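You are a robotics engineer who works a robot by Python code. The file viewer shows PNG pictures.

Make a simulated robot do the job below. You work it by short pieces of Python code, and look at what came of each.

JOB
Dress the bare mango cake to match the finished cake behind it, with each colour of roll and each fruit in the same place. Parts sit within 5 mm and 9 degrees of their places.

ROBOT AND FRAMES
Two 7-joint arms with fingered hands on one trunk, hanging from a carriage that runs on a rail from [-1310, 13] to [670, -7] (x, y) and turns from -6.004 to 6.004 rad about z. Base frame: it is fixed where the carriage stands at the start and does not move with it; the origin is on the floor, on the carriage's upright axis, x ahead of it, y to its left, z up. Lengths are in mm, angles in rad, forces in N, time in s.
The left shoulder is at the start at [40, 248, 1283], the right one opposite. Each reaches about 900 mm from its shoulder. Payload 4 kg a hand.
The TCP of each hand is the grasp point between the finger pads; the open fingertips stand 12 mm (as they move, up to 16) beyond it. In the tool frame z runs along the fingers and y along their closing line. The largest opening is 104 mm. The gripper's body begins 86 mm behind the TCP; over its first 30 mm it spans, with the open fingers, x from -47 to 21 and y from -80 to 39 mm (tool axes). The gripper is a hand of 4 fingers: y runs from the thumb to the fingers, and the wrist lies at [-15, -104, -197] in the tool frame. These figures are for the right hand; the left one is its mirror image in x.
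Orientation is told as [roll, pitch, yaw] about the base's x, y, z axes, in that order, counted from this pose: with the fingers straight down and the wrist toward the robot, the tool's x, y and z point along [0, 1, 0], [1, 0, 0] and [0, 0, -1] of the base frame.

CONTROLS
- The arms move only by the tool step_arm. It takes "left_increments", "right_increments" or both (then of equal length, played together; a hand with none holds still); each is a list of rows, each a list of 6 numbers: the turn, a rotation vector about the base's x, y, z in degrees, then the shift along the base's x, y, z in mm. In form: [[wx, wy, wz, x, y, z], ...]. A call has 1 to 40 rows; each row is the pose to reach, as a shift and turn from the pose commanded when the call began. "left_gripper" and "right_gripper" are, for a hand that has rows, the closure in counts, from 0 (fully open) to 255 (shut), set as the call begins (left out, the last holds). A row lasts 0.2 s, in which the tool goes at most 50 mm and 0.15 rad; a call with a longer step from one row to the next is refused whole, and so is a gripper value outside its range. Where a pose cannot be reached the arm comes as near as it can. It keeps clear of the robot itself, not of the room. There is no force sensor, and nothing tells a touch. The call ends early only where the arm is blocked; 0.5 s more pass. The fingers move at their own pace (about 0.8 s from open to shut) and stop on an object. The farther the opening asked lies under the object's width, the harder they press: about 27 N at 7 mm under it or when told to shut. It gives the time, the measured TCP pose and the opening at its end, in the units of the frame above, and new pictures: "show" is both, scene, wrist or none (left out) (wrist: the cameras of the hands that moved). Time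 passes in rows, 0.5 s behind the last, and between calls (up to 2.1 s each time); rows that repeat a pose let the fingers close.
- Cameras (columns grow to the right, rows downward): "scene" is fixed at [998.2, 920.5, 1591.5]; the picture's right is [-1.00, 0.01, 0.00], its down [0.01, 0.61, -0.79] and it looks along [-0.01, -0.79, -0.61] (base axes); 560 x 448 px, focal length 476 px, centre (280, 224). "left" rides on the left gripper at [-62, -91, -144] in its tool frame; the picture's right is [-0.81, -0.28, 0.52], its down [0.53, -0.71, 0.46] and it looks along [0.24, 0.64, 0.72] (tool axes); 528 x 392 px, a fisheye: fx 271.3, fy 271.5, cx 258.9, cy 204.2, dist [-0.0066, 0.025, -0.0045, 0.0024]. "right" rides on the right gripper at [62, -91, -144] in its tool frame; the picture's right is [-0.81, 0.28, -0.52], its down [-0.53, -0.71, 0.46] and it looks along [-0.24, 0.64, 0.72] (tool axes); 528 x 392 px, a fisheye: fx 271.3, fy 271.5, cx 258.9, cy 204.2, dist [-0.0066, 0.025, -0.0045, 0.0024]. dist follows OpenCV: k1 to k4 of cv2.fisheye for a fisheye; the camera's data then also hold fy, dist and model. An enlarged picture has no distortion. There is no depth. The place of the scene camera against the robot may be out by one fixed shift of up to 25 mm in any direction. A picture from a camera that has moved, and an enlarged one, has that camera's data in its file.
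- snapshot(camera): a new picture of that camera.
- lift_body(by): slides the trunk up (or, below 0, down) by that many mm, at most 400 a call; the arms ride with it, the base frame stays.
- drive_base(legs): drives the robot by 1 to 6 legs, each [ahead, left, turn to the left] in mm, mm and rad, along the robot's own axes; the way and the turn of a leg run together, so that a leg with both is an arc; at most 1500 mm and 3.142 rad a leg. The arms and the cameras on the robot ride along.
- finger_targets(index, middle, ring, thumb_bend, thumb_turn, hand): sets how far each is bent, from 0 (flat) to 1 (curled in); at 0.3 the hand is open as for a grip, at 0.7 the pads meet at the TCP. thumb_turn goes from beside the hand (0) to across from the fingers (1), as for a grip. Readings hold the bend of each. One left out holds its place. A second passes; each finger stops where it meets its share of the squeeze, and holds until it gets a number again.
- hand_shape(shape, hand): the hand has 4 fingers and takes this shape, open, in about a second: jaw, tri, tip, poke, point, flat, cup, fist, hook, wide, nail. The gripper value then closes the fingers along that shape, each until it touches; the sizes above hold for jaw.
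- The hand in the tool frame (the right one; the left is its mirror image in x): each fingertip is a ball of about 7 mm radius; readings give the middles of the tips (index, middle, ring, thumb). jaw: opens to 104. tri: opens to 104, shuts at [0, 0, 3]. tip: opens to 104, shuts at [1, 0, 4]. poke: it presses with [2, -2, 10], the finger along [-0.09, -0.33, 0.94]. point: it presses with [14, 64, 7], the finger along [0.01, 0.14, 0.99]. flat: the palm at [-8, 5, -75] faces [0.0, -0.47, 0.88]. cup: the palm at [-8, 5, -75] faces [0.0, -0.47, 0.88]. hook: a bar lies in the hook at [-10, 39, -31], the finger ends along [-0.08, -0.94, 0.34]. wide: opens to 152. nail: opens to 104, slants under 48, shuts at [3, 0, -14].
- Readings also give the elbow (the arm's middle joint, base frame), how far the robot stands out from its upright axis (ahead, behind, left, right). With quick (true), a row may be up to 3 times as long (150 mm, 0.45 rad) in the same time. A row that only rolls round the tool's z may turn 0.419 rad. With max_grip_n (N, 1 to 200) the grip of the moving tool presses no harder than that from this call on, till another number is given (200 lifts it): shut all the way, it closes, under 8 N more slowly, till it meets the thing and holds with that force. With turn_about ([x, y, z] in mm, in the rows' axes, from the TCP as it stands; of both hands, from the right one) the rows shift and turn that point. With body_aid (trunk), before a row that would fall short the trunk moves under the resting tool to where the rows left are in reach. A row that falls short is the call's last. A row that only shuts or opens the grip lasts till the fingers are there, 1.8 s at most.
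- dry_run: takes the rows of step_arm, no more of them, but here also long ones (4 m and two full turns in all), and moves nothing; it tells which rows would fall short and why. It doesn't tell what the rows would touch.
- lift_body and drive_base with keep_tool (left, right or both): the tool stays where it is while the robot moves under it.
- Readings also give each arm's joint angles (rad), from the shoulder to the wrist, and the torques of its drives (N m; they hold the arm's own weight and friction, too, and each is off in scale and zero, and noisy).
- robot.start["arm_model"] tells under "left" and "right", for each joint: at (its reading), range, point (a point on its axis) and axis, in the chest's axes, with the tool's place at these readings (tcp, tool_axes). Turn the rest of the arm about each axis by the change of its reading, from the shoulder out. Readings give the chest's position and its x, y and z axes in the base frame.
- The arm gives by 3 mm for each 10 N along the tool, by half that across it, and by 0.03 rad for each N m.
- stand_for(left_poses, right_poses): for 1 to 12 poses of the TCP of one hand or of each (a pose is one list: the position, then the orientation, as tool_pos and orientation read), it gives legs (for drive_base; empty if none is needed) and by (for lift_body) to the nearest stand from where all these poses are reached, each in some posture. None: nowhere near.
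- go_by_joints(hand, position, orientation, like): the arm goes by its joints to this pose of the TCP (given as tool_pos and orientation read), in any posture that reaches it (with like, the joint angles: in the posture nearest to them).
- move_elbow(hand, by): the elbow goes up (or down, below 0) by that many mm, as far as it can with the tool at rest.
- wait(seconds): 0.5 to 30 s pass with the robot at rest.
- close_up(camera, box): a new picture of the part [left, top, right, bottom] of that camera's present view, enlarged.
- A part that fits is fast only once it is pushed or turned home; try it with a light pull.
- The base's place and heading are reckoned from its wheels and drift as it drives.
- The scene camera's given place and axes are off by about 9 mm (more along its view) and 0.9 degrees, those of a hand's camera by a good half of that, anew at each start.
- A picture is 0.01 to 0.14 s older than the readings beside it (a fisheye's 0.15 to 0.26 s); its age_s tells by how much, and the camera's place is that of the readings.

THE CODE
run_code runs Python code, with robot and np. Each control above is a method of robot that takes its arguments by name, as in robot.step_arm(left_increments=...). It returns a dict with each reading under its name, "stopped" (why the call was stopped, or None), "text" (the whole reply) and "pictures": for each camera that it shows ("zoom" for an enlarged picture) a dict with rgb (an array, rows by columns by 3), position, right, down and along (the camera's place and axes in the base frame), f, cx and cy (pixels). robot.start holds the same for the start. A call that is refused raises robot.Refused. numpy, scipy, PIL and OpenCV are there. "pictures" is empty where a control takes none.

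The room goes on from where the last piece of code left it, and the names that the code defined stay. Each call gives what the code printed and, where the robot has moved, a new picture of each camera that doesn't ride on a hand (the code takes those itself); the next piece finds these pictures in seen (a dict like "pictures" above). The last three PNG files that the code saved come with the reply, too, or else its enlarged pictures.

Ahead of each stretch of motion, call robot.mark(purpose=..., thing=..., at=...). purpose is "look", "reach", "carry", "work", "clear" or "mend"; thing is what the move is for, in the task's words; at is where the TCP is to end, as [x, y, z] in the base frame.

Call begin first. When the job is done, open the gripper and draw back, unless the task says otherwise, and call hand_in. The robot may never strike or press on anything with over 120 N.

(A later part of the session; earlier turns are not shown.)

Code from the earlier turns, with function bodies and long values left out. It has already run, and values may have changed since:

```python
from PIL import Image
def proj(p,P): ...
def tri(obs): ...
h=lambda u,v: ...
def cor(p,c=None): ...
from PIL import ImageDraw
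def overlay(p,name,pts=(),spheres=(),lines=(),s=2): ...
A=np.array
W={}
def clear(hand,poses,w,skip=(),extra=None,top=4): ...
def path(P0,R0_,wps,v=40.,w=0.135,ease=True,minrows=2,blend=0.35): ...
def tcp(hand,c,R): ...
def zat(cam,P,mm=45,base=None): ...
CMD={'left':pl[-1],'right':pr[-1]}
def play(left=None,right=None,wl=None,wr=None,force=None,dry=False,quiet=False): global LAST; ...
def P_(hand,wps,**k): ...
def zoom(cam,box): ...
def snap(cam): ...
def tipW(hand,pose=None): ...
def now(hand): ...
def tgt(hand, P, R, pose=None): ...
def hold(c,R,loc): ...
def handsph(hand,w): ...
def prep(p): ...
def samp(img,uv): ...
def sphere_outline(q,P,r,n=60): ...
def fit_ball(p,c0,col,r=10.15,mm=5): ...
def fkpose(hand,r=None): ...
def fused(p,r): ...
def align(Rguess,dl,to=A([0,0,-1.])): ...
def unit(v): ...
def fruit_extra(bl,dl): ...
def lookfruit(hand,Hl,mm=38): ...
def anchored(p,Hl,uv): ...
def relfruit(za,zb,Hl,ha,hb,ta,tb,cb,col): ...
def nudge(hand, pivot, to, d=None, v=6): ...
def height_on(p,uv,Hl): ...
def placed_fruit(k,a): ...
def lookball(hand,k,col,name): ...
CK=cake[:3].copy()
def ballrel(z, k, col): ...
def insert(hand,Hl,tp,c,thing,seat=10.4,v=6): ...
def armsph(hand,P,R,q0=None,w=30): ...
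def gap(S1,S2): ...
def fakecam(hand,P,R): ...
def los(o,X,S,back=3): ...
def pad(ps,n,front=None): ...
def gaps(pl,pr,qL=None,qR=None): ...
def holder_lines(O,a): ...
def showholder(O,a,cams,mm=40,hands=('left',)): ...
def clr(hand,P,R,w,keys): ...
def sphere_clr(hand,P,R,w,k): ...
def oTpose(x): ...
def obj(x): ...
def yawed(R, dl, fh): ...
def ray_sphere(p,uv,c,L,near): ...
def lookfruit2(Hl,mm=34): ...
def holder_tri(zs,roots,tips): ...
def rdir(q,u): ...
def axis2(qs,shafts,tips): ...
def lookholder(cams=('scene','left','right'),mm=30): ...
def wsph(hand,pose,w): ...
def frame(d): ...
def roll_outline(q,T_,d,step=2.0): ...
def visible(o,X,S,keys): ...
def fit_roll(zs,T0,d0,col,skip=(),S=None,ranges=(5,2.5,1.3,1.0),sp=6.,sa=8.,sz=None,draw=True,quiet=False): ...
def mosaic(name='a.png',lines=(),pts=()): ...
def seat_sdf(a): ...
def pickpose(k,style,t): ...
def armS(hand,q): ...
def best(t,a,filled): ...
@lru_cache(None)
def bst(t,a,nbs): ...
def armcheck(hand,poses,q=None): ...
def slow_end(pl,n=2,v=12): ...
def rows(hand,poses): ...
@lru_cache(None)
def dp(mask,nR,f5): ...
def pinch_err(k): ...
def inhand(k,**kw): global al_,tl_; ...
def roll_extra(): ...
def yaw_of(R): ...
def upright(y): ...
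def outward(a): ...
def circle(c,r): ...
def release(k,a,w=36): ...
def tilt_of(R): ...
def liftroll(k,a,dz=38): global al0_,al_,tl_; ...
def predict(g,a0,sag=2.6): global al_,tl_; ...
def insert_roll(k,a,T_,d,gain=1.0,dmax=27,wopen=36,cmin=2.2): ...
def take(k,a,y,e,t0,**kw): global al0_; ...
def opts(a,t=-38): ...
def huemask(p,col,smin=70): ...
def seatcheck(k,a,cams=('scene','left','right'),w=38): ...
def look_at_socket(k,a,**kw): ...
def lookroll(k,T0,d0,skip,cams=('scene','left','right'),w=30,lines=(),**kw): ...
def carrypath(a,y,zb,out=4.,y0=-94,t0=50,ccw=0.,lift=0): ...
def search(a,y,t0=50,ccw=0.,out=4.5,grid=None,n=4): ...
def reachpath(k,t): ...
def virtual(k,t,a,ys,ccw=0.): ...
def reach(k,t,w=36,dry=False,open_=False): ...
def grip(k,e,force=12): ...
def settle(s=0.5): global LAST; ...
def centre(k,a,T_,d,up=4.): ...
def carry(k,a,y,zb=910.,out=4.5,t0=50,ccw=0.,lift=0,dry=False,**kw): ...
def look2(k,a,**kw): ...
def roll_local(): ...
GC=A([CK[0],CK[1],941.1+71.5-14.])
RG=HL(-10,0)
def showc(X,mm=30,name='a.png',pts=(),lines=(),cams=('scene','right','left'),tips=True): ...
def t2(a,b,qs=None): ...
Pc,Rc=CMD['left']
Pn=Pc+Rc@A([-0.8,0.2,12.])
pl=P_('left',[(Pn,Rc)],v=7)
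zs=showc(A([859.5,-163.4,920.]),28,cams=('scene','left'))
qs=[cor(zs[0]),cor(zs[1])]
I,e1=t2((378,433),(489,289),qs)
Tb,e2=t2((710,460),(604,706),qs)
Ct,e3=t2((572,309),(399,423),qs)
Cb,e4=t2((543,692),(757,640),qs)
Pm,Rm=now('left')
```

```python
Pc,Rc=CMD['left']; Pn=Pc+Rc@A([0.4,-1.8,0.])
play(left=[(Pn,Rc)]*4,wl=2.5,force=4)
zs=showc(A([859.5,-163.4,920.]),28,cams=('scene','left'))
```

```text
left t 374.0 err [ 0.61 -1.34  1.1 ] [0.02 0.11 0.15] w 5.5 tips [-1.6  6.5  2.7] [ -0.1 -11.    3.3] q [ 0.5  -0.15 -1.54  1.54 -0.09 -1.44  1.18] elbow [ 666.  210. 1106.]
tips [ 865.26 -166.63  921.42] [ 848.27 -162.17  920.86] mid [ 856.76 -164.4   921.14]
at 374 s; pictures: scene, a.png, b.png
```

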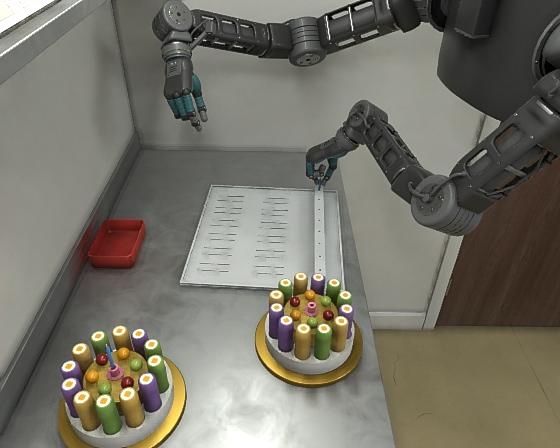

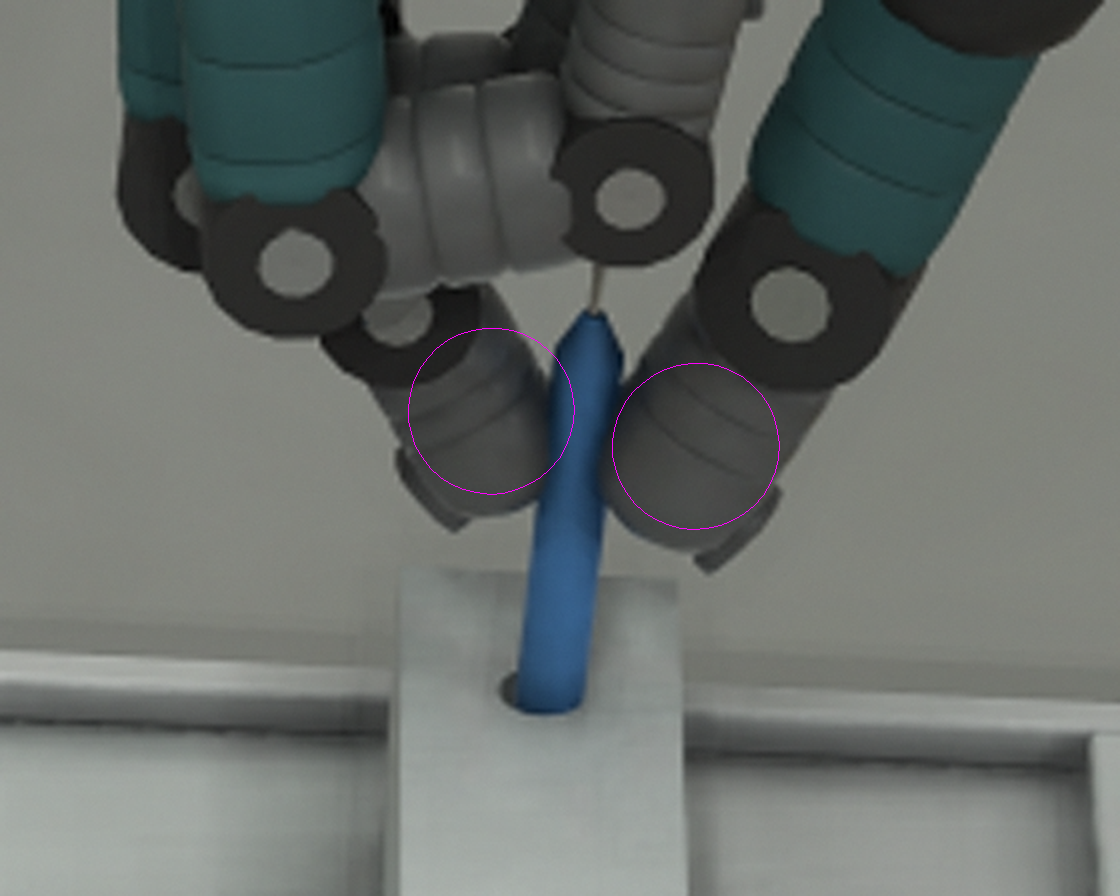

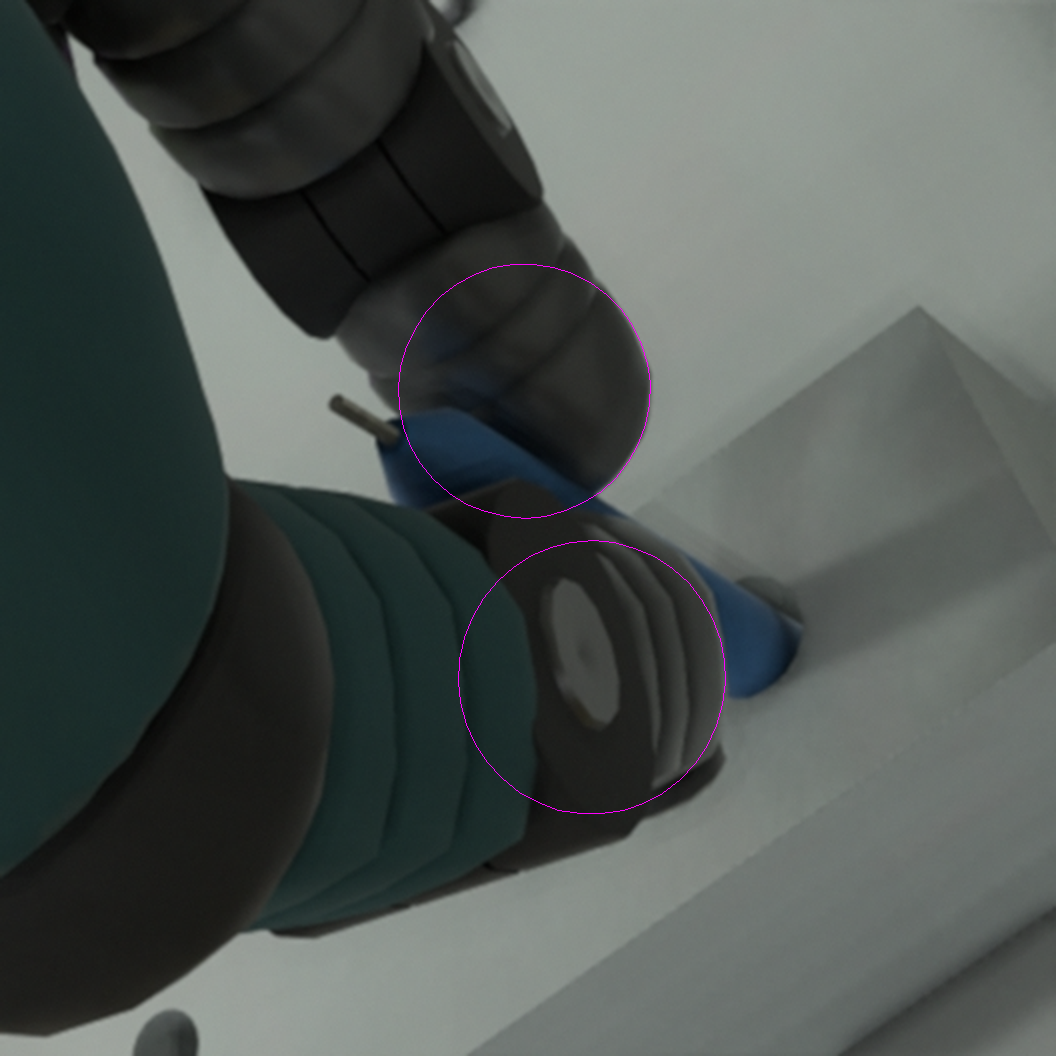

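```python
Pc,Rc=CMD['left']; Pn=Pc+A([1.2,0.2,14.])
robot.mark(purpose='carry',thing='candle',at=[float(x) for x in tcp('left',GC,RG)[0]])
pl=P_('left',[(Pc+[1.2,0.2,3],Rc),(Pn,Rc)],v=7)
play(left=pl)
zs=showc(A([859.5,-163.4,925.]),34,cams=('scene','left'),tips=False)
```

```text
left t 375.2 err [-0.69 -1.24  1.3 ] [-0.09  0.13  0.15] w 3.7 tips [-0.1  6.7  3.4] [ -0.1 -10.2   2.1] q [ 0.51 -0.16 -1.53  1.57 -0.08 -1.46  1.16] elbow [ 665.  207. 1107.]
tips [ 866.34 -166.13  934.2 ] [ 849.69 -163.23  935.53] mid [ 858.02 -164.68  934.86]
at 375 s; pictures: scene, a.png, b.png
```

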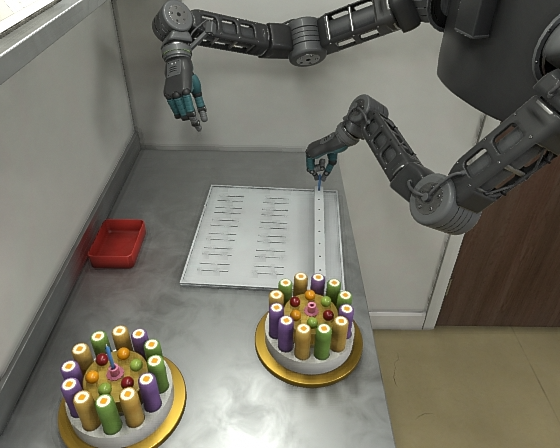

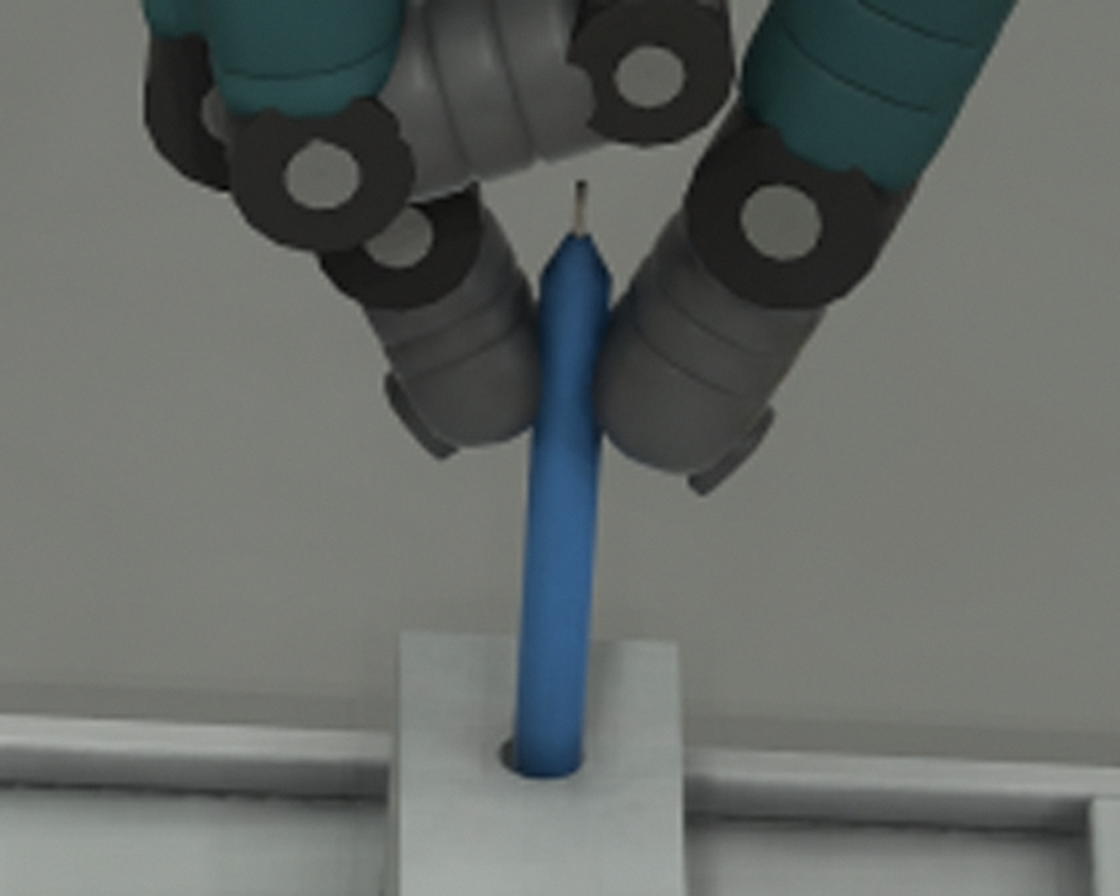

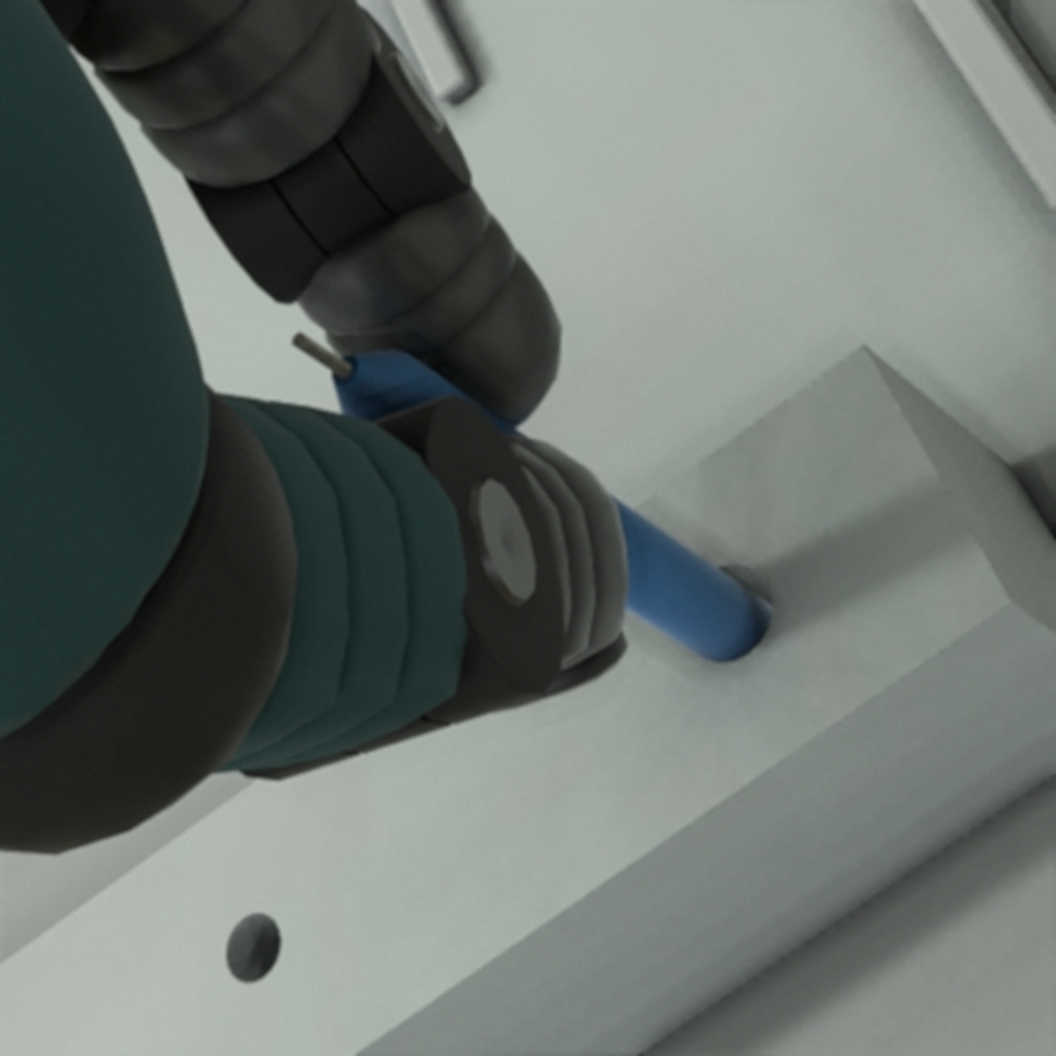

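```python
Pc,Rc=CMD['left']; Pn=Pc+A([0.3,0,28.])
pl=P_('left',[(Pn,Rc)],v=10)
play(left=pl)
W.pop('candle',None)
zs=showc(A([859.5,-163.4,945.]),48,cams=('scene','left','right'),tips=False)
```

```text
left t 376.4 err [ 0.51 -0.04  0.8 ] [-0.09  0.13  0.15] w 3.7 tips [-0.1  6.7  3.4] [ -0.1 -10.2   2.1] q [ 0.52 -0.16 -1.5   1.63 -0.07 -1.53  1.13] elbow [ 669.  209. 1112.]
tips [ 866.59 -164.18  961.88] [ 849.94 -161.29  963.21] mid [ 858.26 -162.74  962.55]
at 376 s; pictures: scene, a.png, b.png, c.png
```

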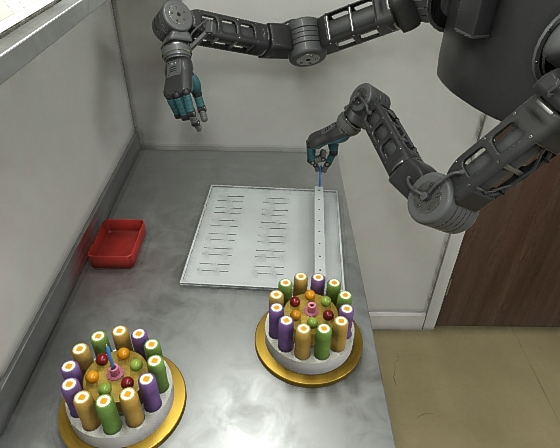

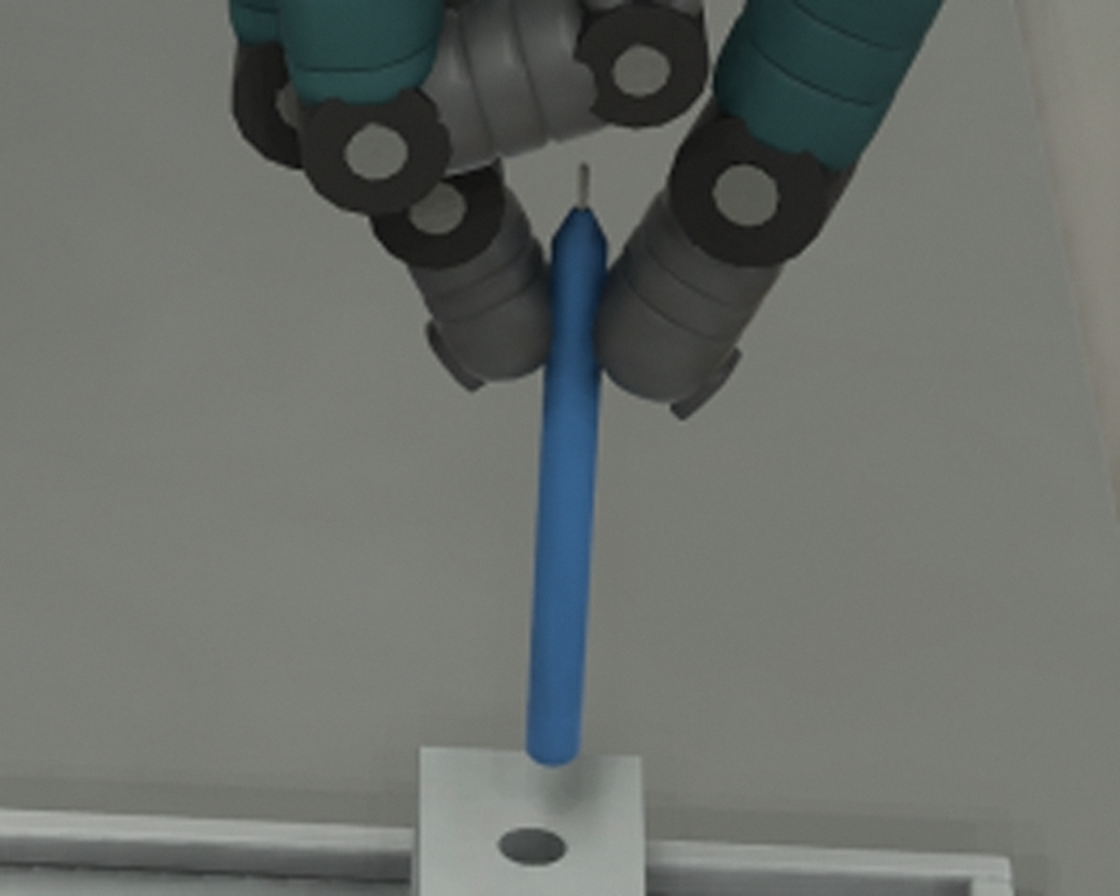

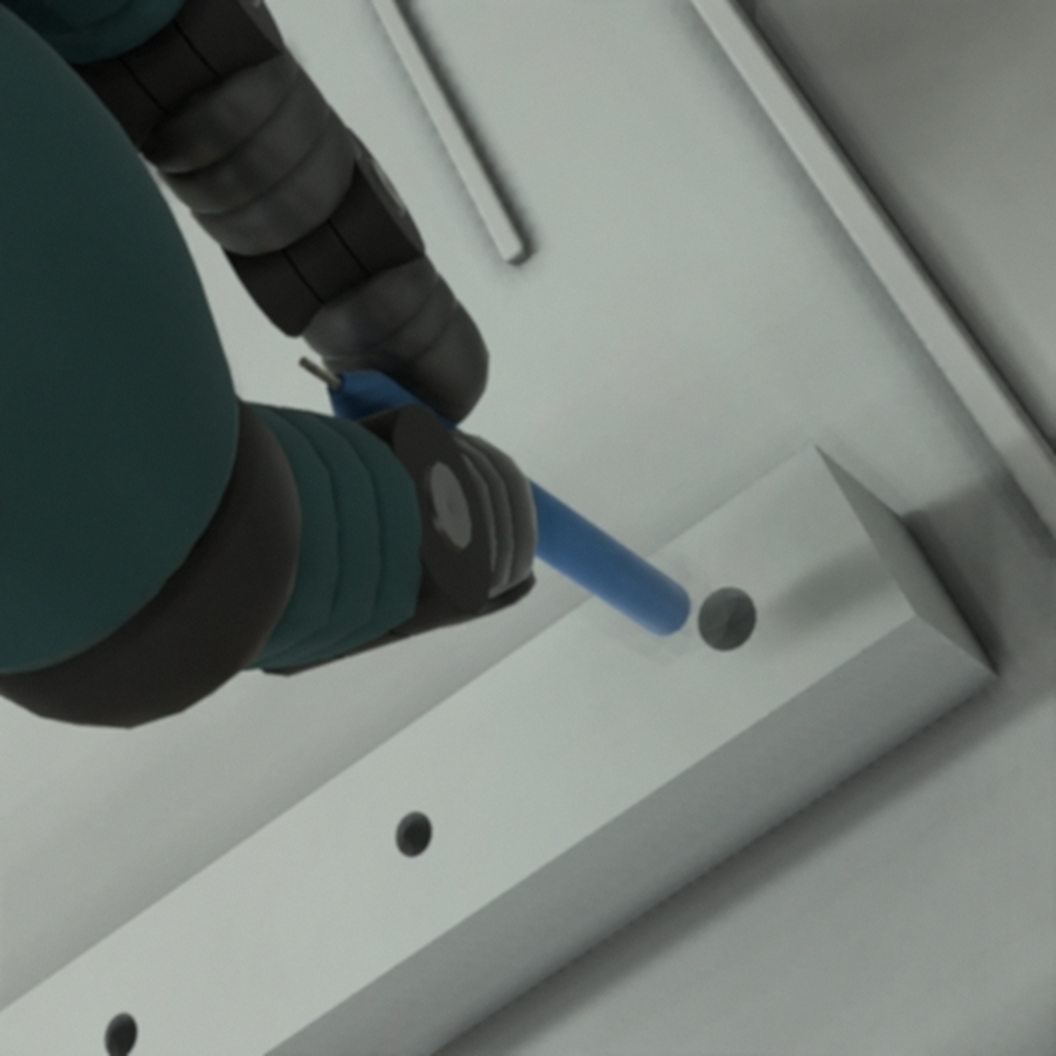

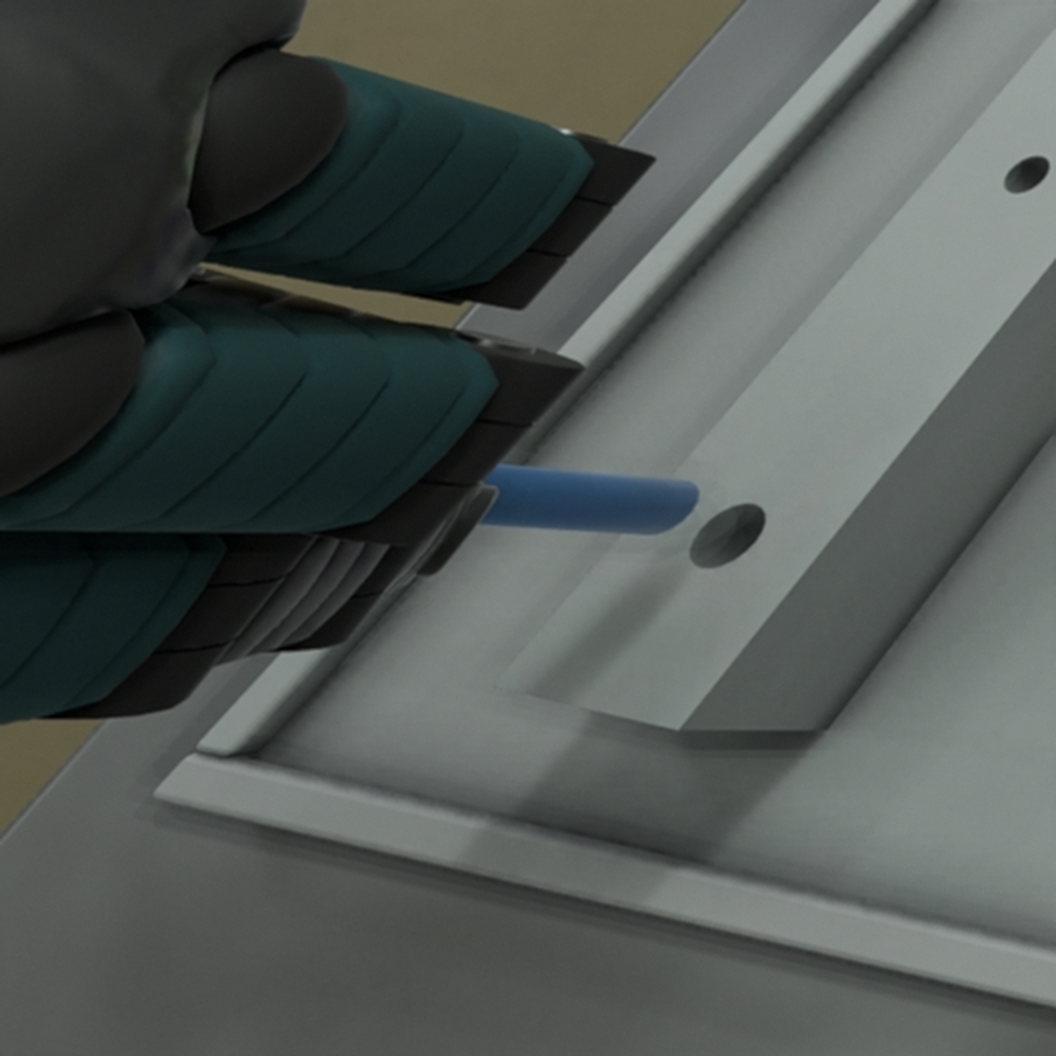

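```python
qs=[cor(z) for z in zs]
Ct,e3=tri([(qs[0],*h(582,210)),(qs[1],*h(337,383))]); Cf,e4=tri([(qs[0],*h(553,752)),(qs[1],*h(666,611)),(qs[2],*h(668,507))])
Cf2,e5=tri([(qs[0],*h(553,752)),(qs[1],*h(666,611))])
print(Ct,e3,Cf,e4,Cf2,e5,'len',np.linalg.norm(Ct-Cf2),'dir',unit(Cf2-Ct))
Pm,Rm=now('left'); locT=(Ct-Pm)@Rm; locF=(Cf2-Pm)@Rm; print(locT,locF)
HB=A([CK[0],CK[1],961.])
zh=[zat('scene',HB,14),zat('right',HB,14)]
for z,n in zip(zh,('a.png','b.png')): overlay(z,n,pts=[HB],lines=[circle(HB,7.65),circle(HB,4.85)],s=2)
```

```text
[ 860.11 -162.11  974.65] [0.4, 0.4] [ 858.94 -160.78  908.88] [0.5, 0.3, 0.4] [ 858.73 -160.54  909.23] [0.3, 0.3] len 65.44417260270819 dir [-0.02  0.02 -1.  ]
[ 0.82 -0.06 -9.35] [ 2.24 -1.58 56.06]
at 376 s; pictures: a.png, b.png
```

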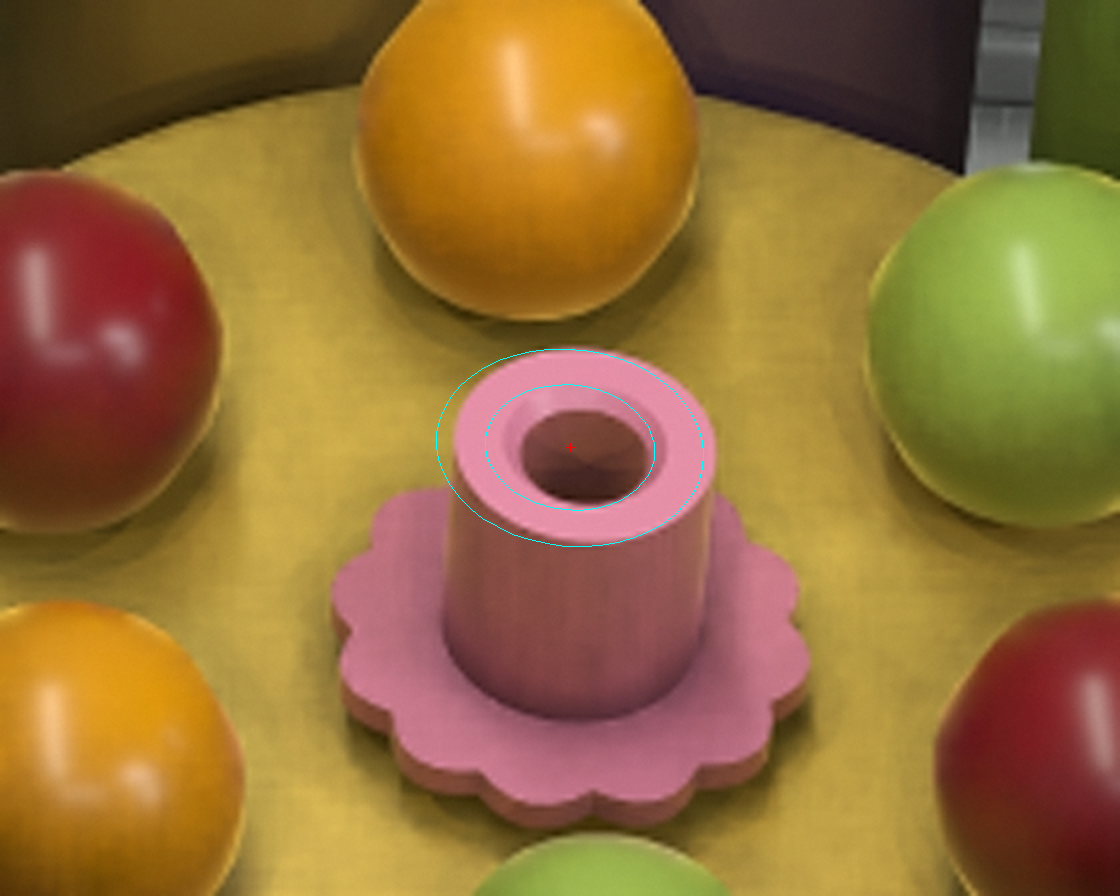

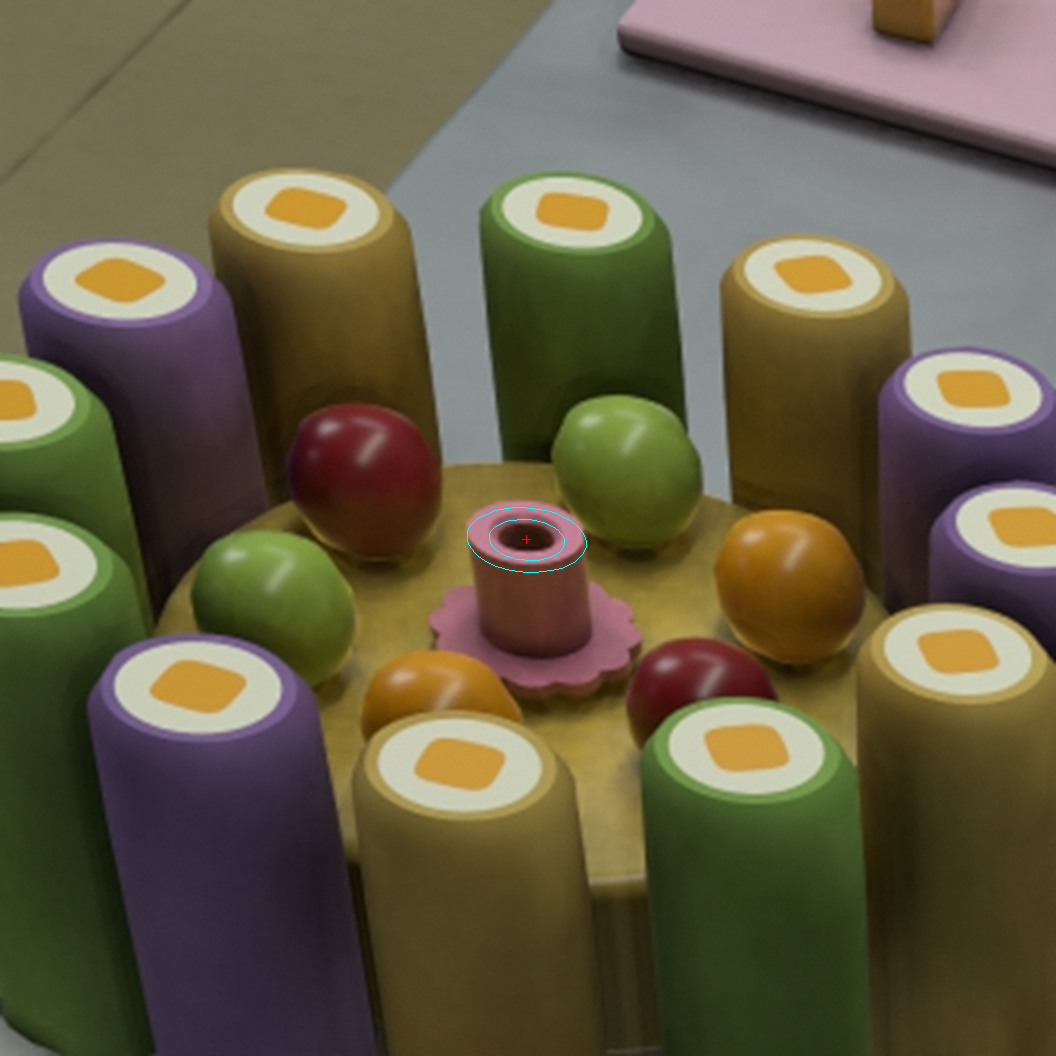

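```python
HB,e=tri([(cor(zh[0]),*h(585,445)),(cor(zh[1]),*h(526,535))]); print(HB,e)
HB=A([HB[0],HB[1]*0.5+CK[1]*0.5,961.2])
dl=unit(locF-locT); Pc,Rc=CMD['left']; RC2=align(Rc,dl,A([0,0,-1.])); print(RC2@dl)
up=hold(HB+[0,0,28],RC2,locF); end=hold(HB+[0,0,5],RC2,locF)
pl=P_('left',[(Pc+[5,45,45],Rc),(up[0]+[-12,-150,4],RC2),(up[0]+[0,-22,2],RC2),(up[0]+[0,0,-6],RC2),end],v=32)
pl=slow_end(pl,3,10)
ex=A([np.r_[locT+(locF-locT)*s,3.1] for s in np.linspace(0,0.96,10)])
print(len(pl),clear('left',pl,7,extra=ex),armcheck('left',pl))
for P,R in pl: print((P+R@locF).round(1),end=' ')
d=play(left=pl,dry=True); print(d['text'][:100])
```

```text
[914.6  324.19 961.48] [0.3, 0.3]
[ 0.  0. -1.]
23 [(4.1, 'pH', 'row22', 's84'), (18.8, 'poT', 'row19', 's84'), (19.3, 's255', 'row14', 's84'), (21.4, 's285', 'row14', 's84')] arm clear [('s195', 146), ('s165', 152)] margin 0.22 err 0.0 elbow [ 513.  546. 1257.] q [ 0.52  1.15 -0.92  2.16  0.74 -0.9   0.6 ]
[ 860.2 -150.1  919.3] [ 862.6 -128.6  940.1] [ 865.6 -103.8  953.9] [869.5 -74.9 959.2] [873.4 -45.5 963.2] [877.3 -16.  967.3] [881.2  13.5 971.3] [885.2  43.  975.3] [889.1  72.5 979.3] [893.  101.9 983.4] [896.9 131.4 987.4] [900.8 160.9 991.1] [904.1 190.7 992.8] [907.  220.7 992.5] [909.8 250.7 992. ] [912.6 280.7 991.5] [912.8 284.6 989.2] [913.1 292.4 984.6] [913.5 300.2 980.1] [913.9 308.  975.5] [914.2 315.8 971. ] [914.5 321.2 967.8] [914.6 324.  966.2] every row is in reach
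left fingertips at the last pose, as now bent (base frame): [[921.0, 321.0, 10
at 376 s; pictures: scene
```

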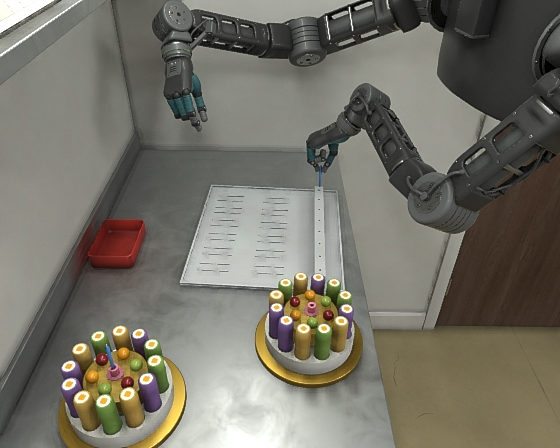

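```python
a1=P_('left',[(Pc+[5,45,45],Rc),(up[0]+[-12,-150,4],RC2),(up[0]+[0,-25,2],RC2),(up[0]+[0,0,-8],RC2)],v=32)
pl=a1+path(*a1[-1],[end],v=8,ease=False); pl=pl+[pl[-1]]
print(len(pl),clear('left',pl,7,extra=ex))
robot.mark(purpose='carry',thing='candle',at=[float(x) for x in hold(HB-[0,0,13],RC2,locF)[0]])
play(left=pl)
def showf(mm=16):
    Pm,Rm=now('left'); F=Pm+Rm@locF; zs=[]
    for cam,nm in zip(('scene','left','right'),('a.png','b.png','c.png')):
        z=zat(cam,HB+[0,0,4],mm); zs.append(z); overlay(z,nm,pts=[F,HB],s=2)
    print('pred foot',F,'top',Pm+Rm@locT); return zs
zs=showf()
```

```text
21 [(4.1, 'pH', 'row19', 's84'), (19.1, 's255', 'row14', 's84'), (20.1, 's285', 'row14', 's84'), (23.9, 'cake', 'row19', 's84')]
left t 381.1 err [-1.4   1.98  1.08] [-0.22  0.16  0.01] w 3.7 tips [-0.1  6.7  3.4] [ -0.9 -10.1   3.2] q [ 0.57  1.17 -0.97  2.16  0.74 -0.89  0.61] elbow [ 513.  552. 1266.]
pred foot [912.3  325.56 966.6 ] top [ 912.47  325.76 1032.04]
at 381 s; pictures: scene, a.png, b.png, c.png
```

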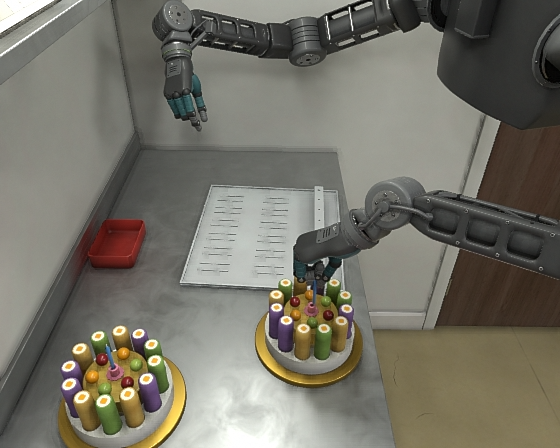

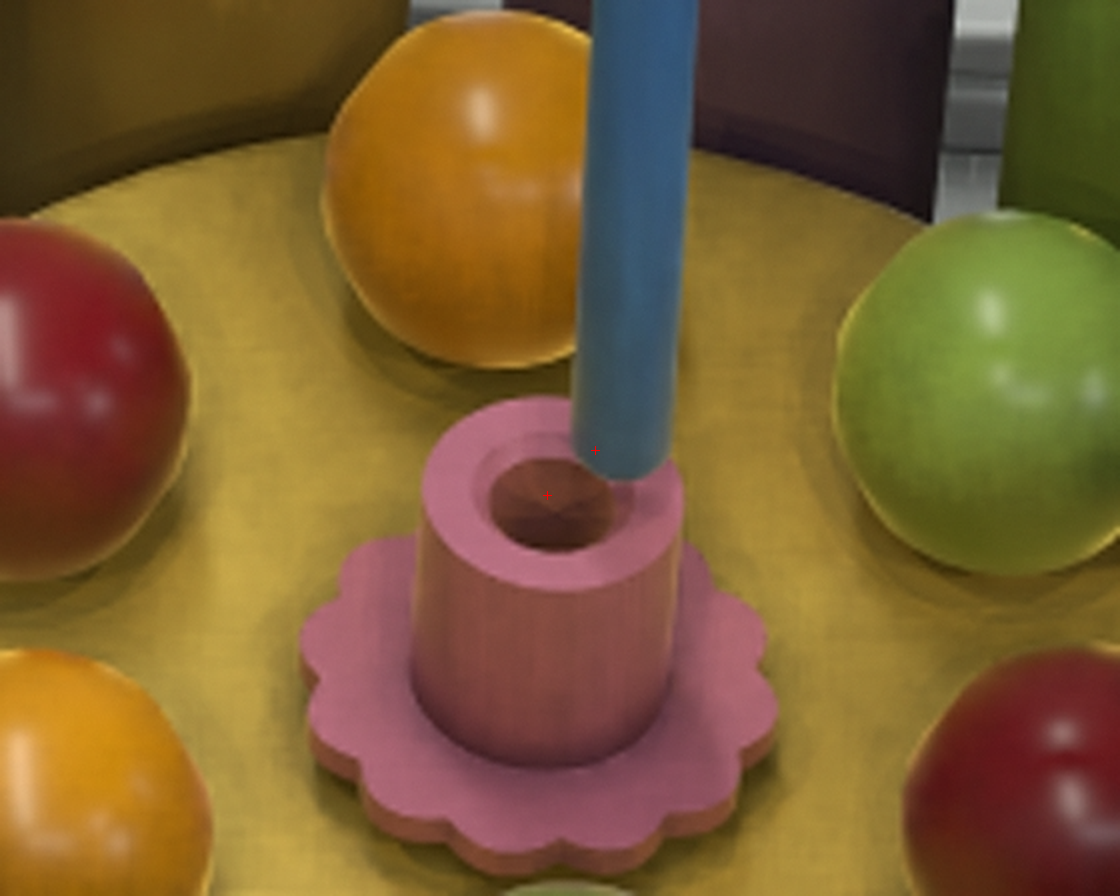

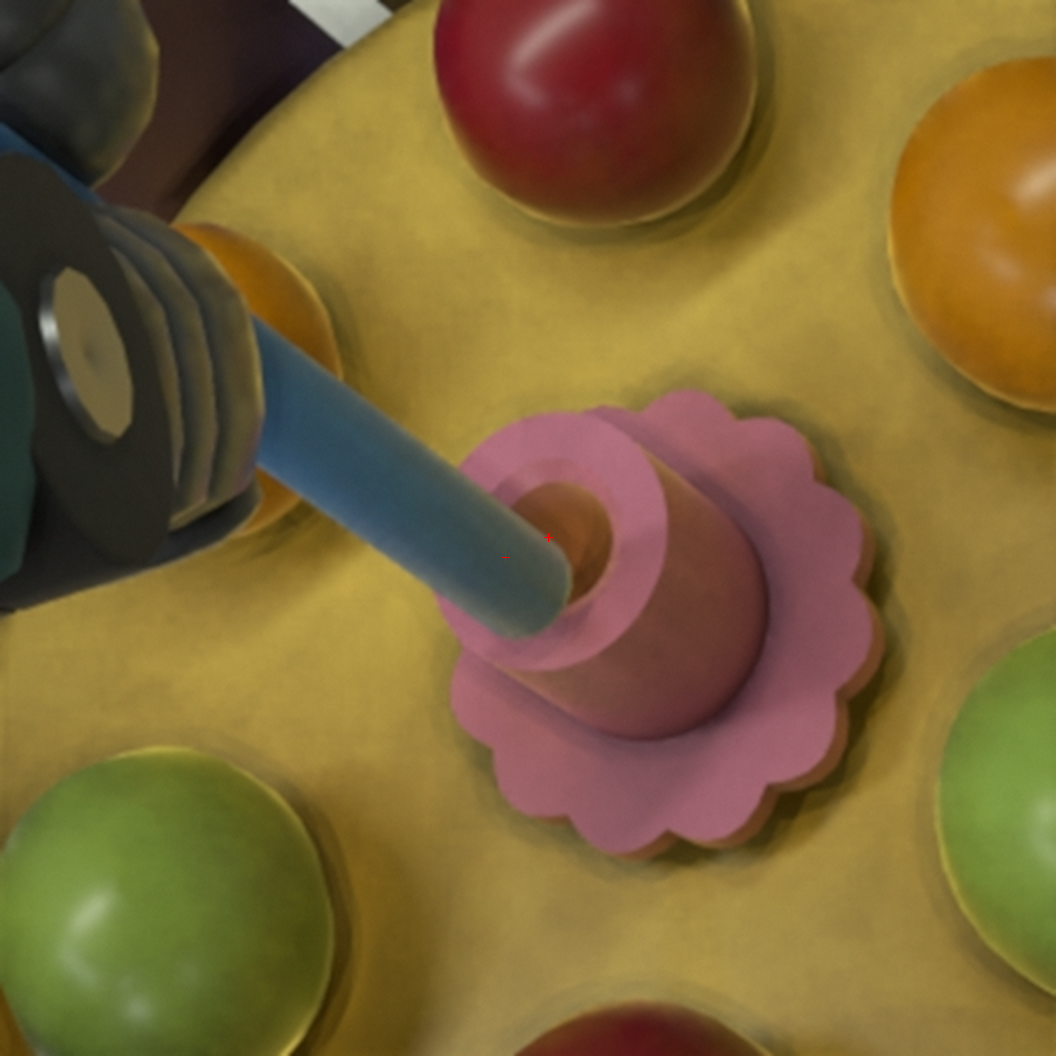

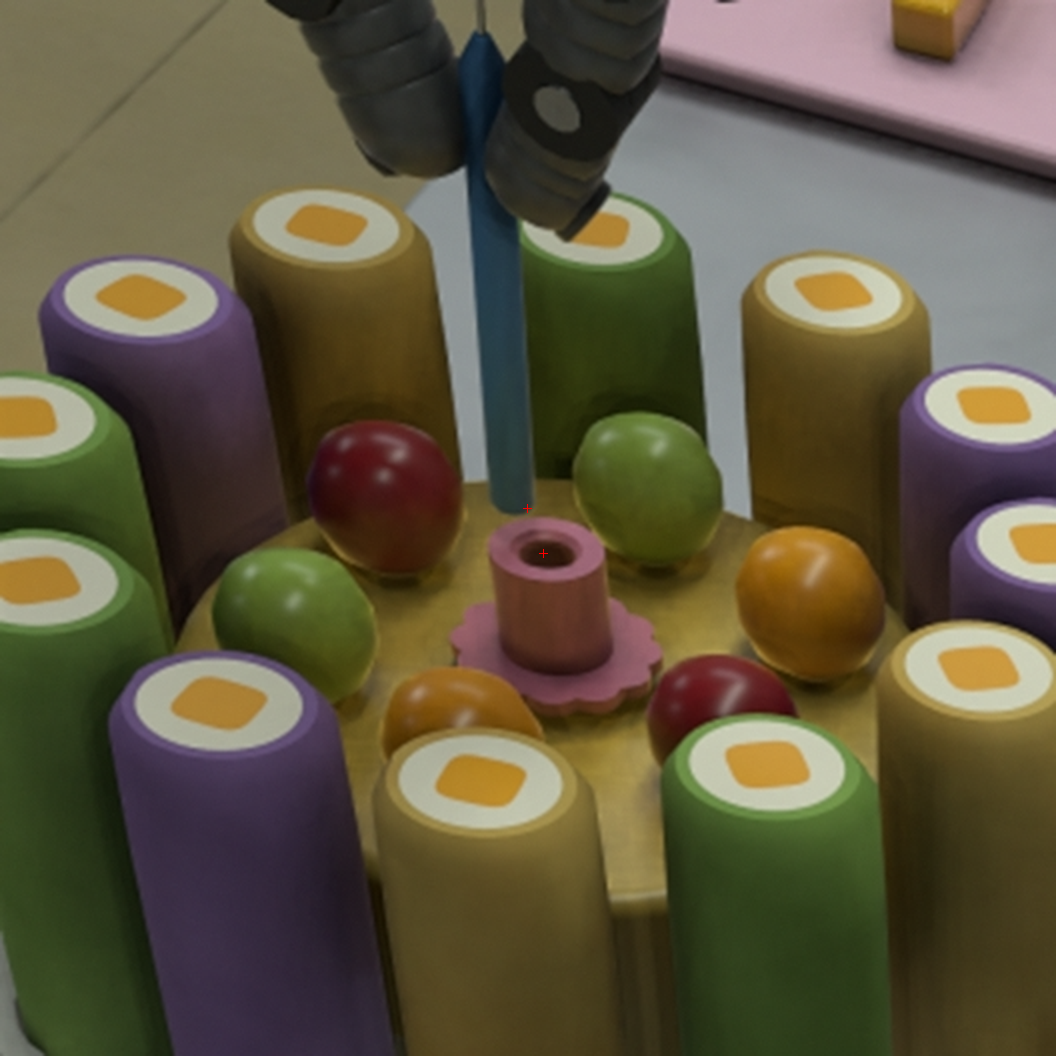

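```python
def footoff(zs,bores,feet):
    qs=[anchored(z,HB,h(*b)) for z,b in zip(zs,bores)]
    F,e=tri([(q,*h(*f)) for q,f in zip(qs,feet)]); print('foot-bore',F-HB,e); return F,qs
F,qs=footoff(zs,[(553,493),(552,540),(546,549)],[(621,446),(521,590),(512,502)])
N=A([unit(np.cross(rdir(q,s),rdir(q,t))) for q,s,t in zip(qs,[(645,0),(245,388),(481,33)],[(621,446),(521,590),(512,502)])])
a=np.linalg.svd(N)[2][-1]; a*=-np.sign(a[2]); print('axis',a,N@a)
for z,q,nm in zip(zs,qs,('a.png','b.png','c.png')):
    im=Image.fromarray(z['rgb']).resize((z['rgb'].shape[1]*2,z['rgb'].shape[0]*2),Image.LANCZOS); d=ImageDraw.Draw(im)
    for Ln in (circle(F,2.9),circle(F-a*20,3.0),circle(HB,7.5)):
        d.line([tuple(x) for x in (proj(q,A(Ln))+0.5)*2-0.5],fill=(255,255,0))
    u,v=(proj(q,HB)+0.5)*2; im.crop((u-200,v-260,u+200,v+140)).resize((800,800),Image.LANCZOS).save(nm)
```

```text
foot-bore [-4.07  1.47  5.26] [0.6, 0.4, 0.6]
axis [-0.03 -0.   -1.  ] [-0.01 -0.01 -0.01]
at 381 s; pictures: a.png, b.png, c.png
```

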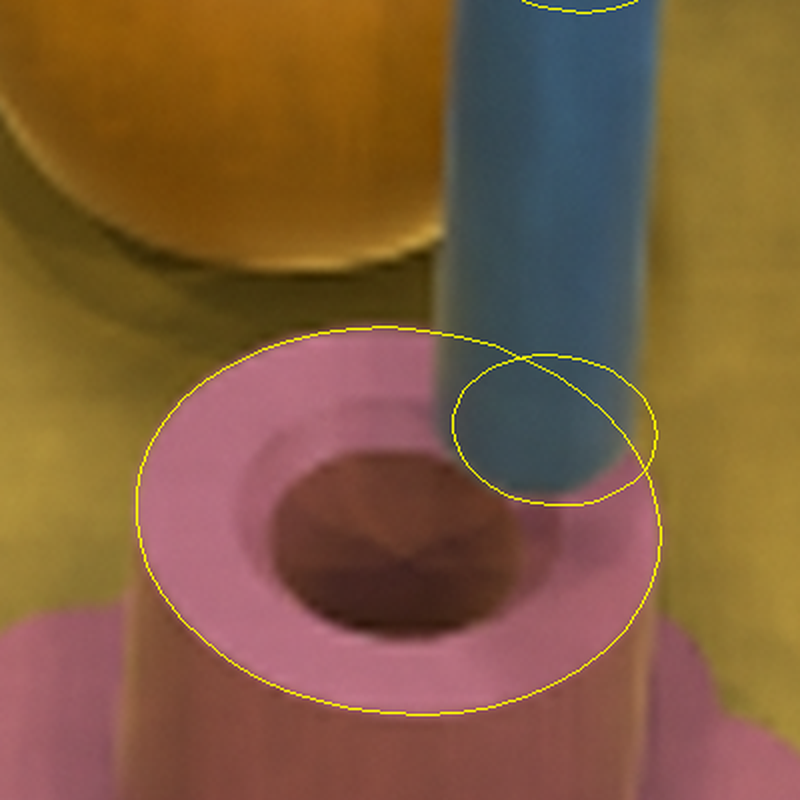

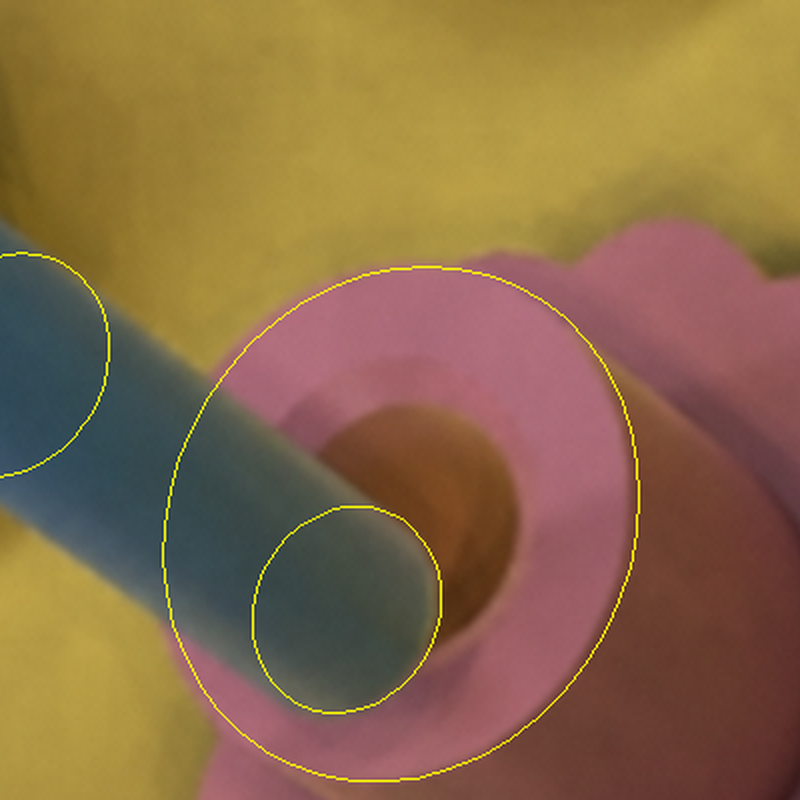

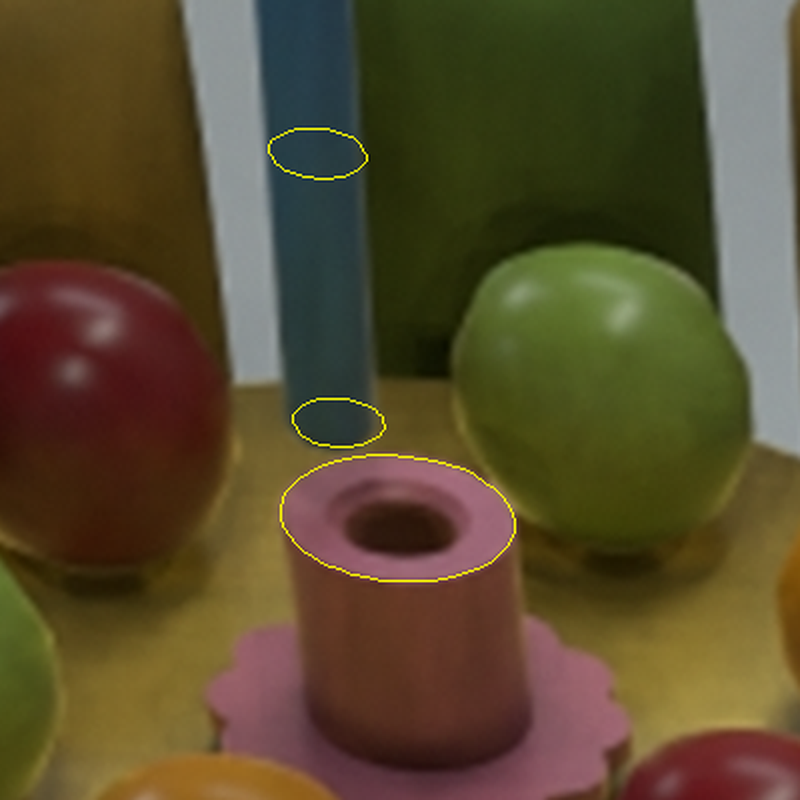

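```python
F=HB+A([-3.9,1.3,5.3]); Pm,Rm=now('left'); locF=(F-Pm)@Rm
t_=nudge('left',F,HB+[0,0,2.5],a)
pl=P_('left',[t_],v=4); play(left=pl+[pl[-1]]*2)
zs=showf(12)
```

```text
left t 382.6 err [-0.97 -1.34  1.65] [-0.23  0.26  0.19] w 2.8 tips [-0.1  6.7  3.4] [ -0.4 -11.7   2.9] q [ 0.55  1.17 -0.97  2.17  0.69 -0.86  0.64] elbow [ 512.  548. 1261.]
pred foot [915.38 321.21 964.46] top [ 914.89  321.59 1030.03]
at 383 s; pictures: scene, a.png, b.png, c.png
```

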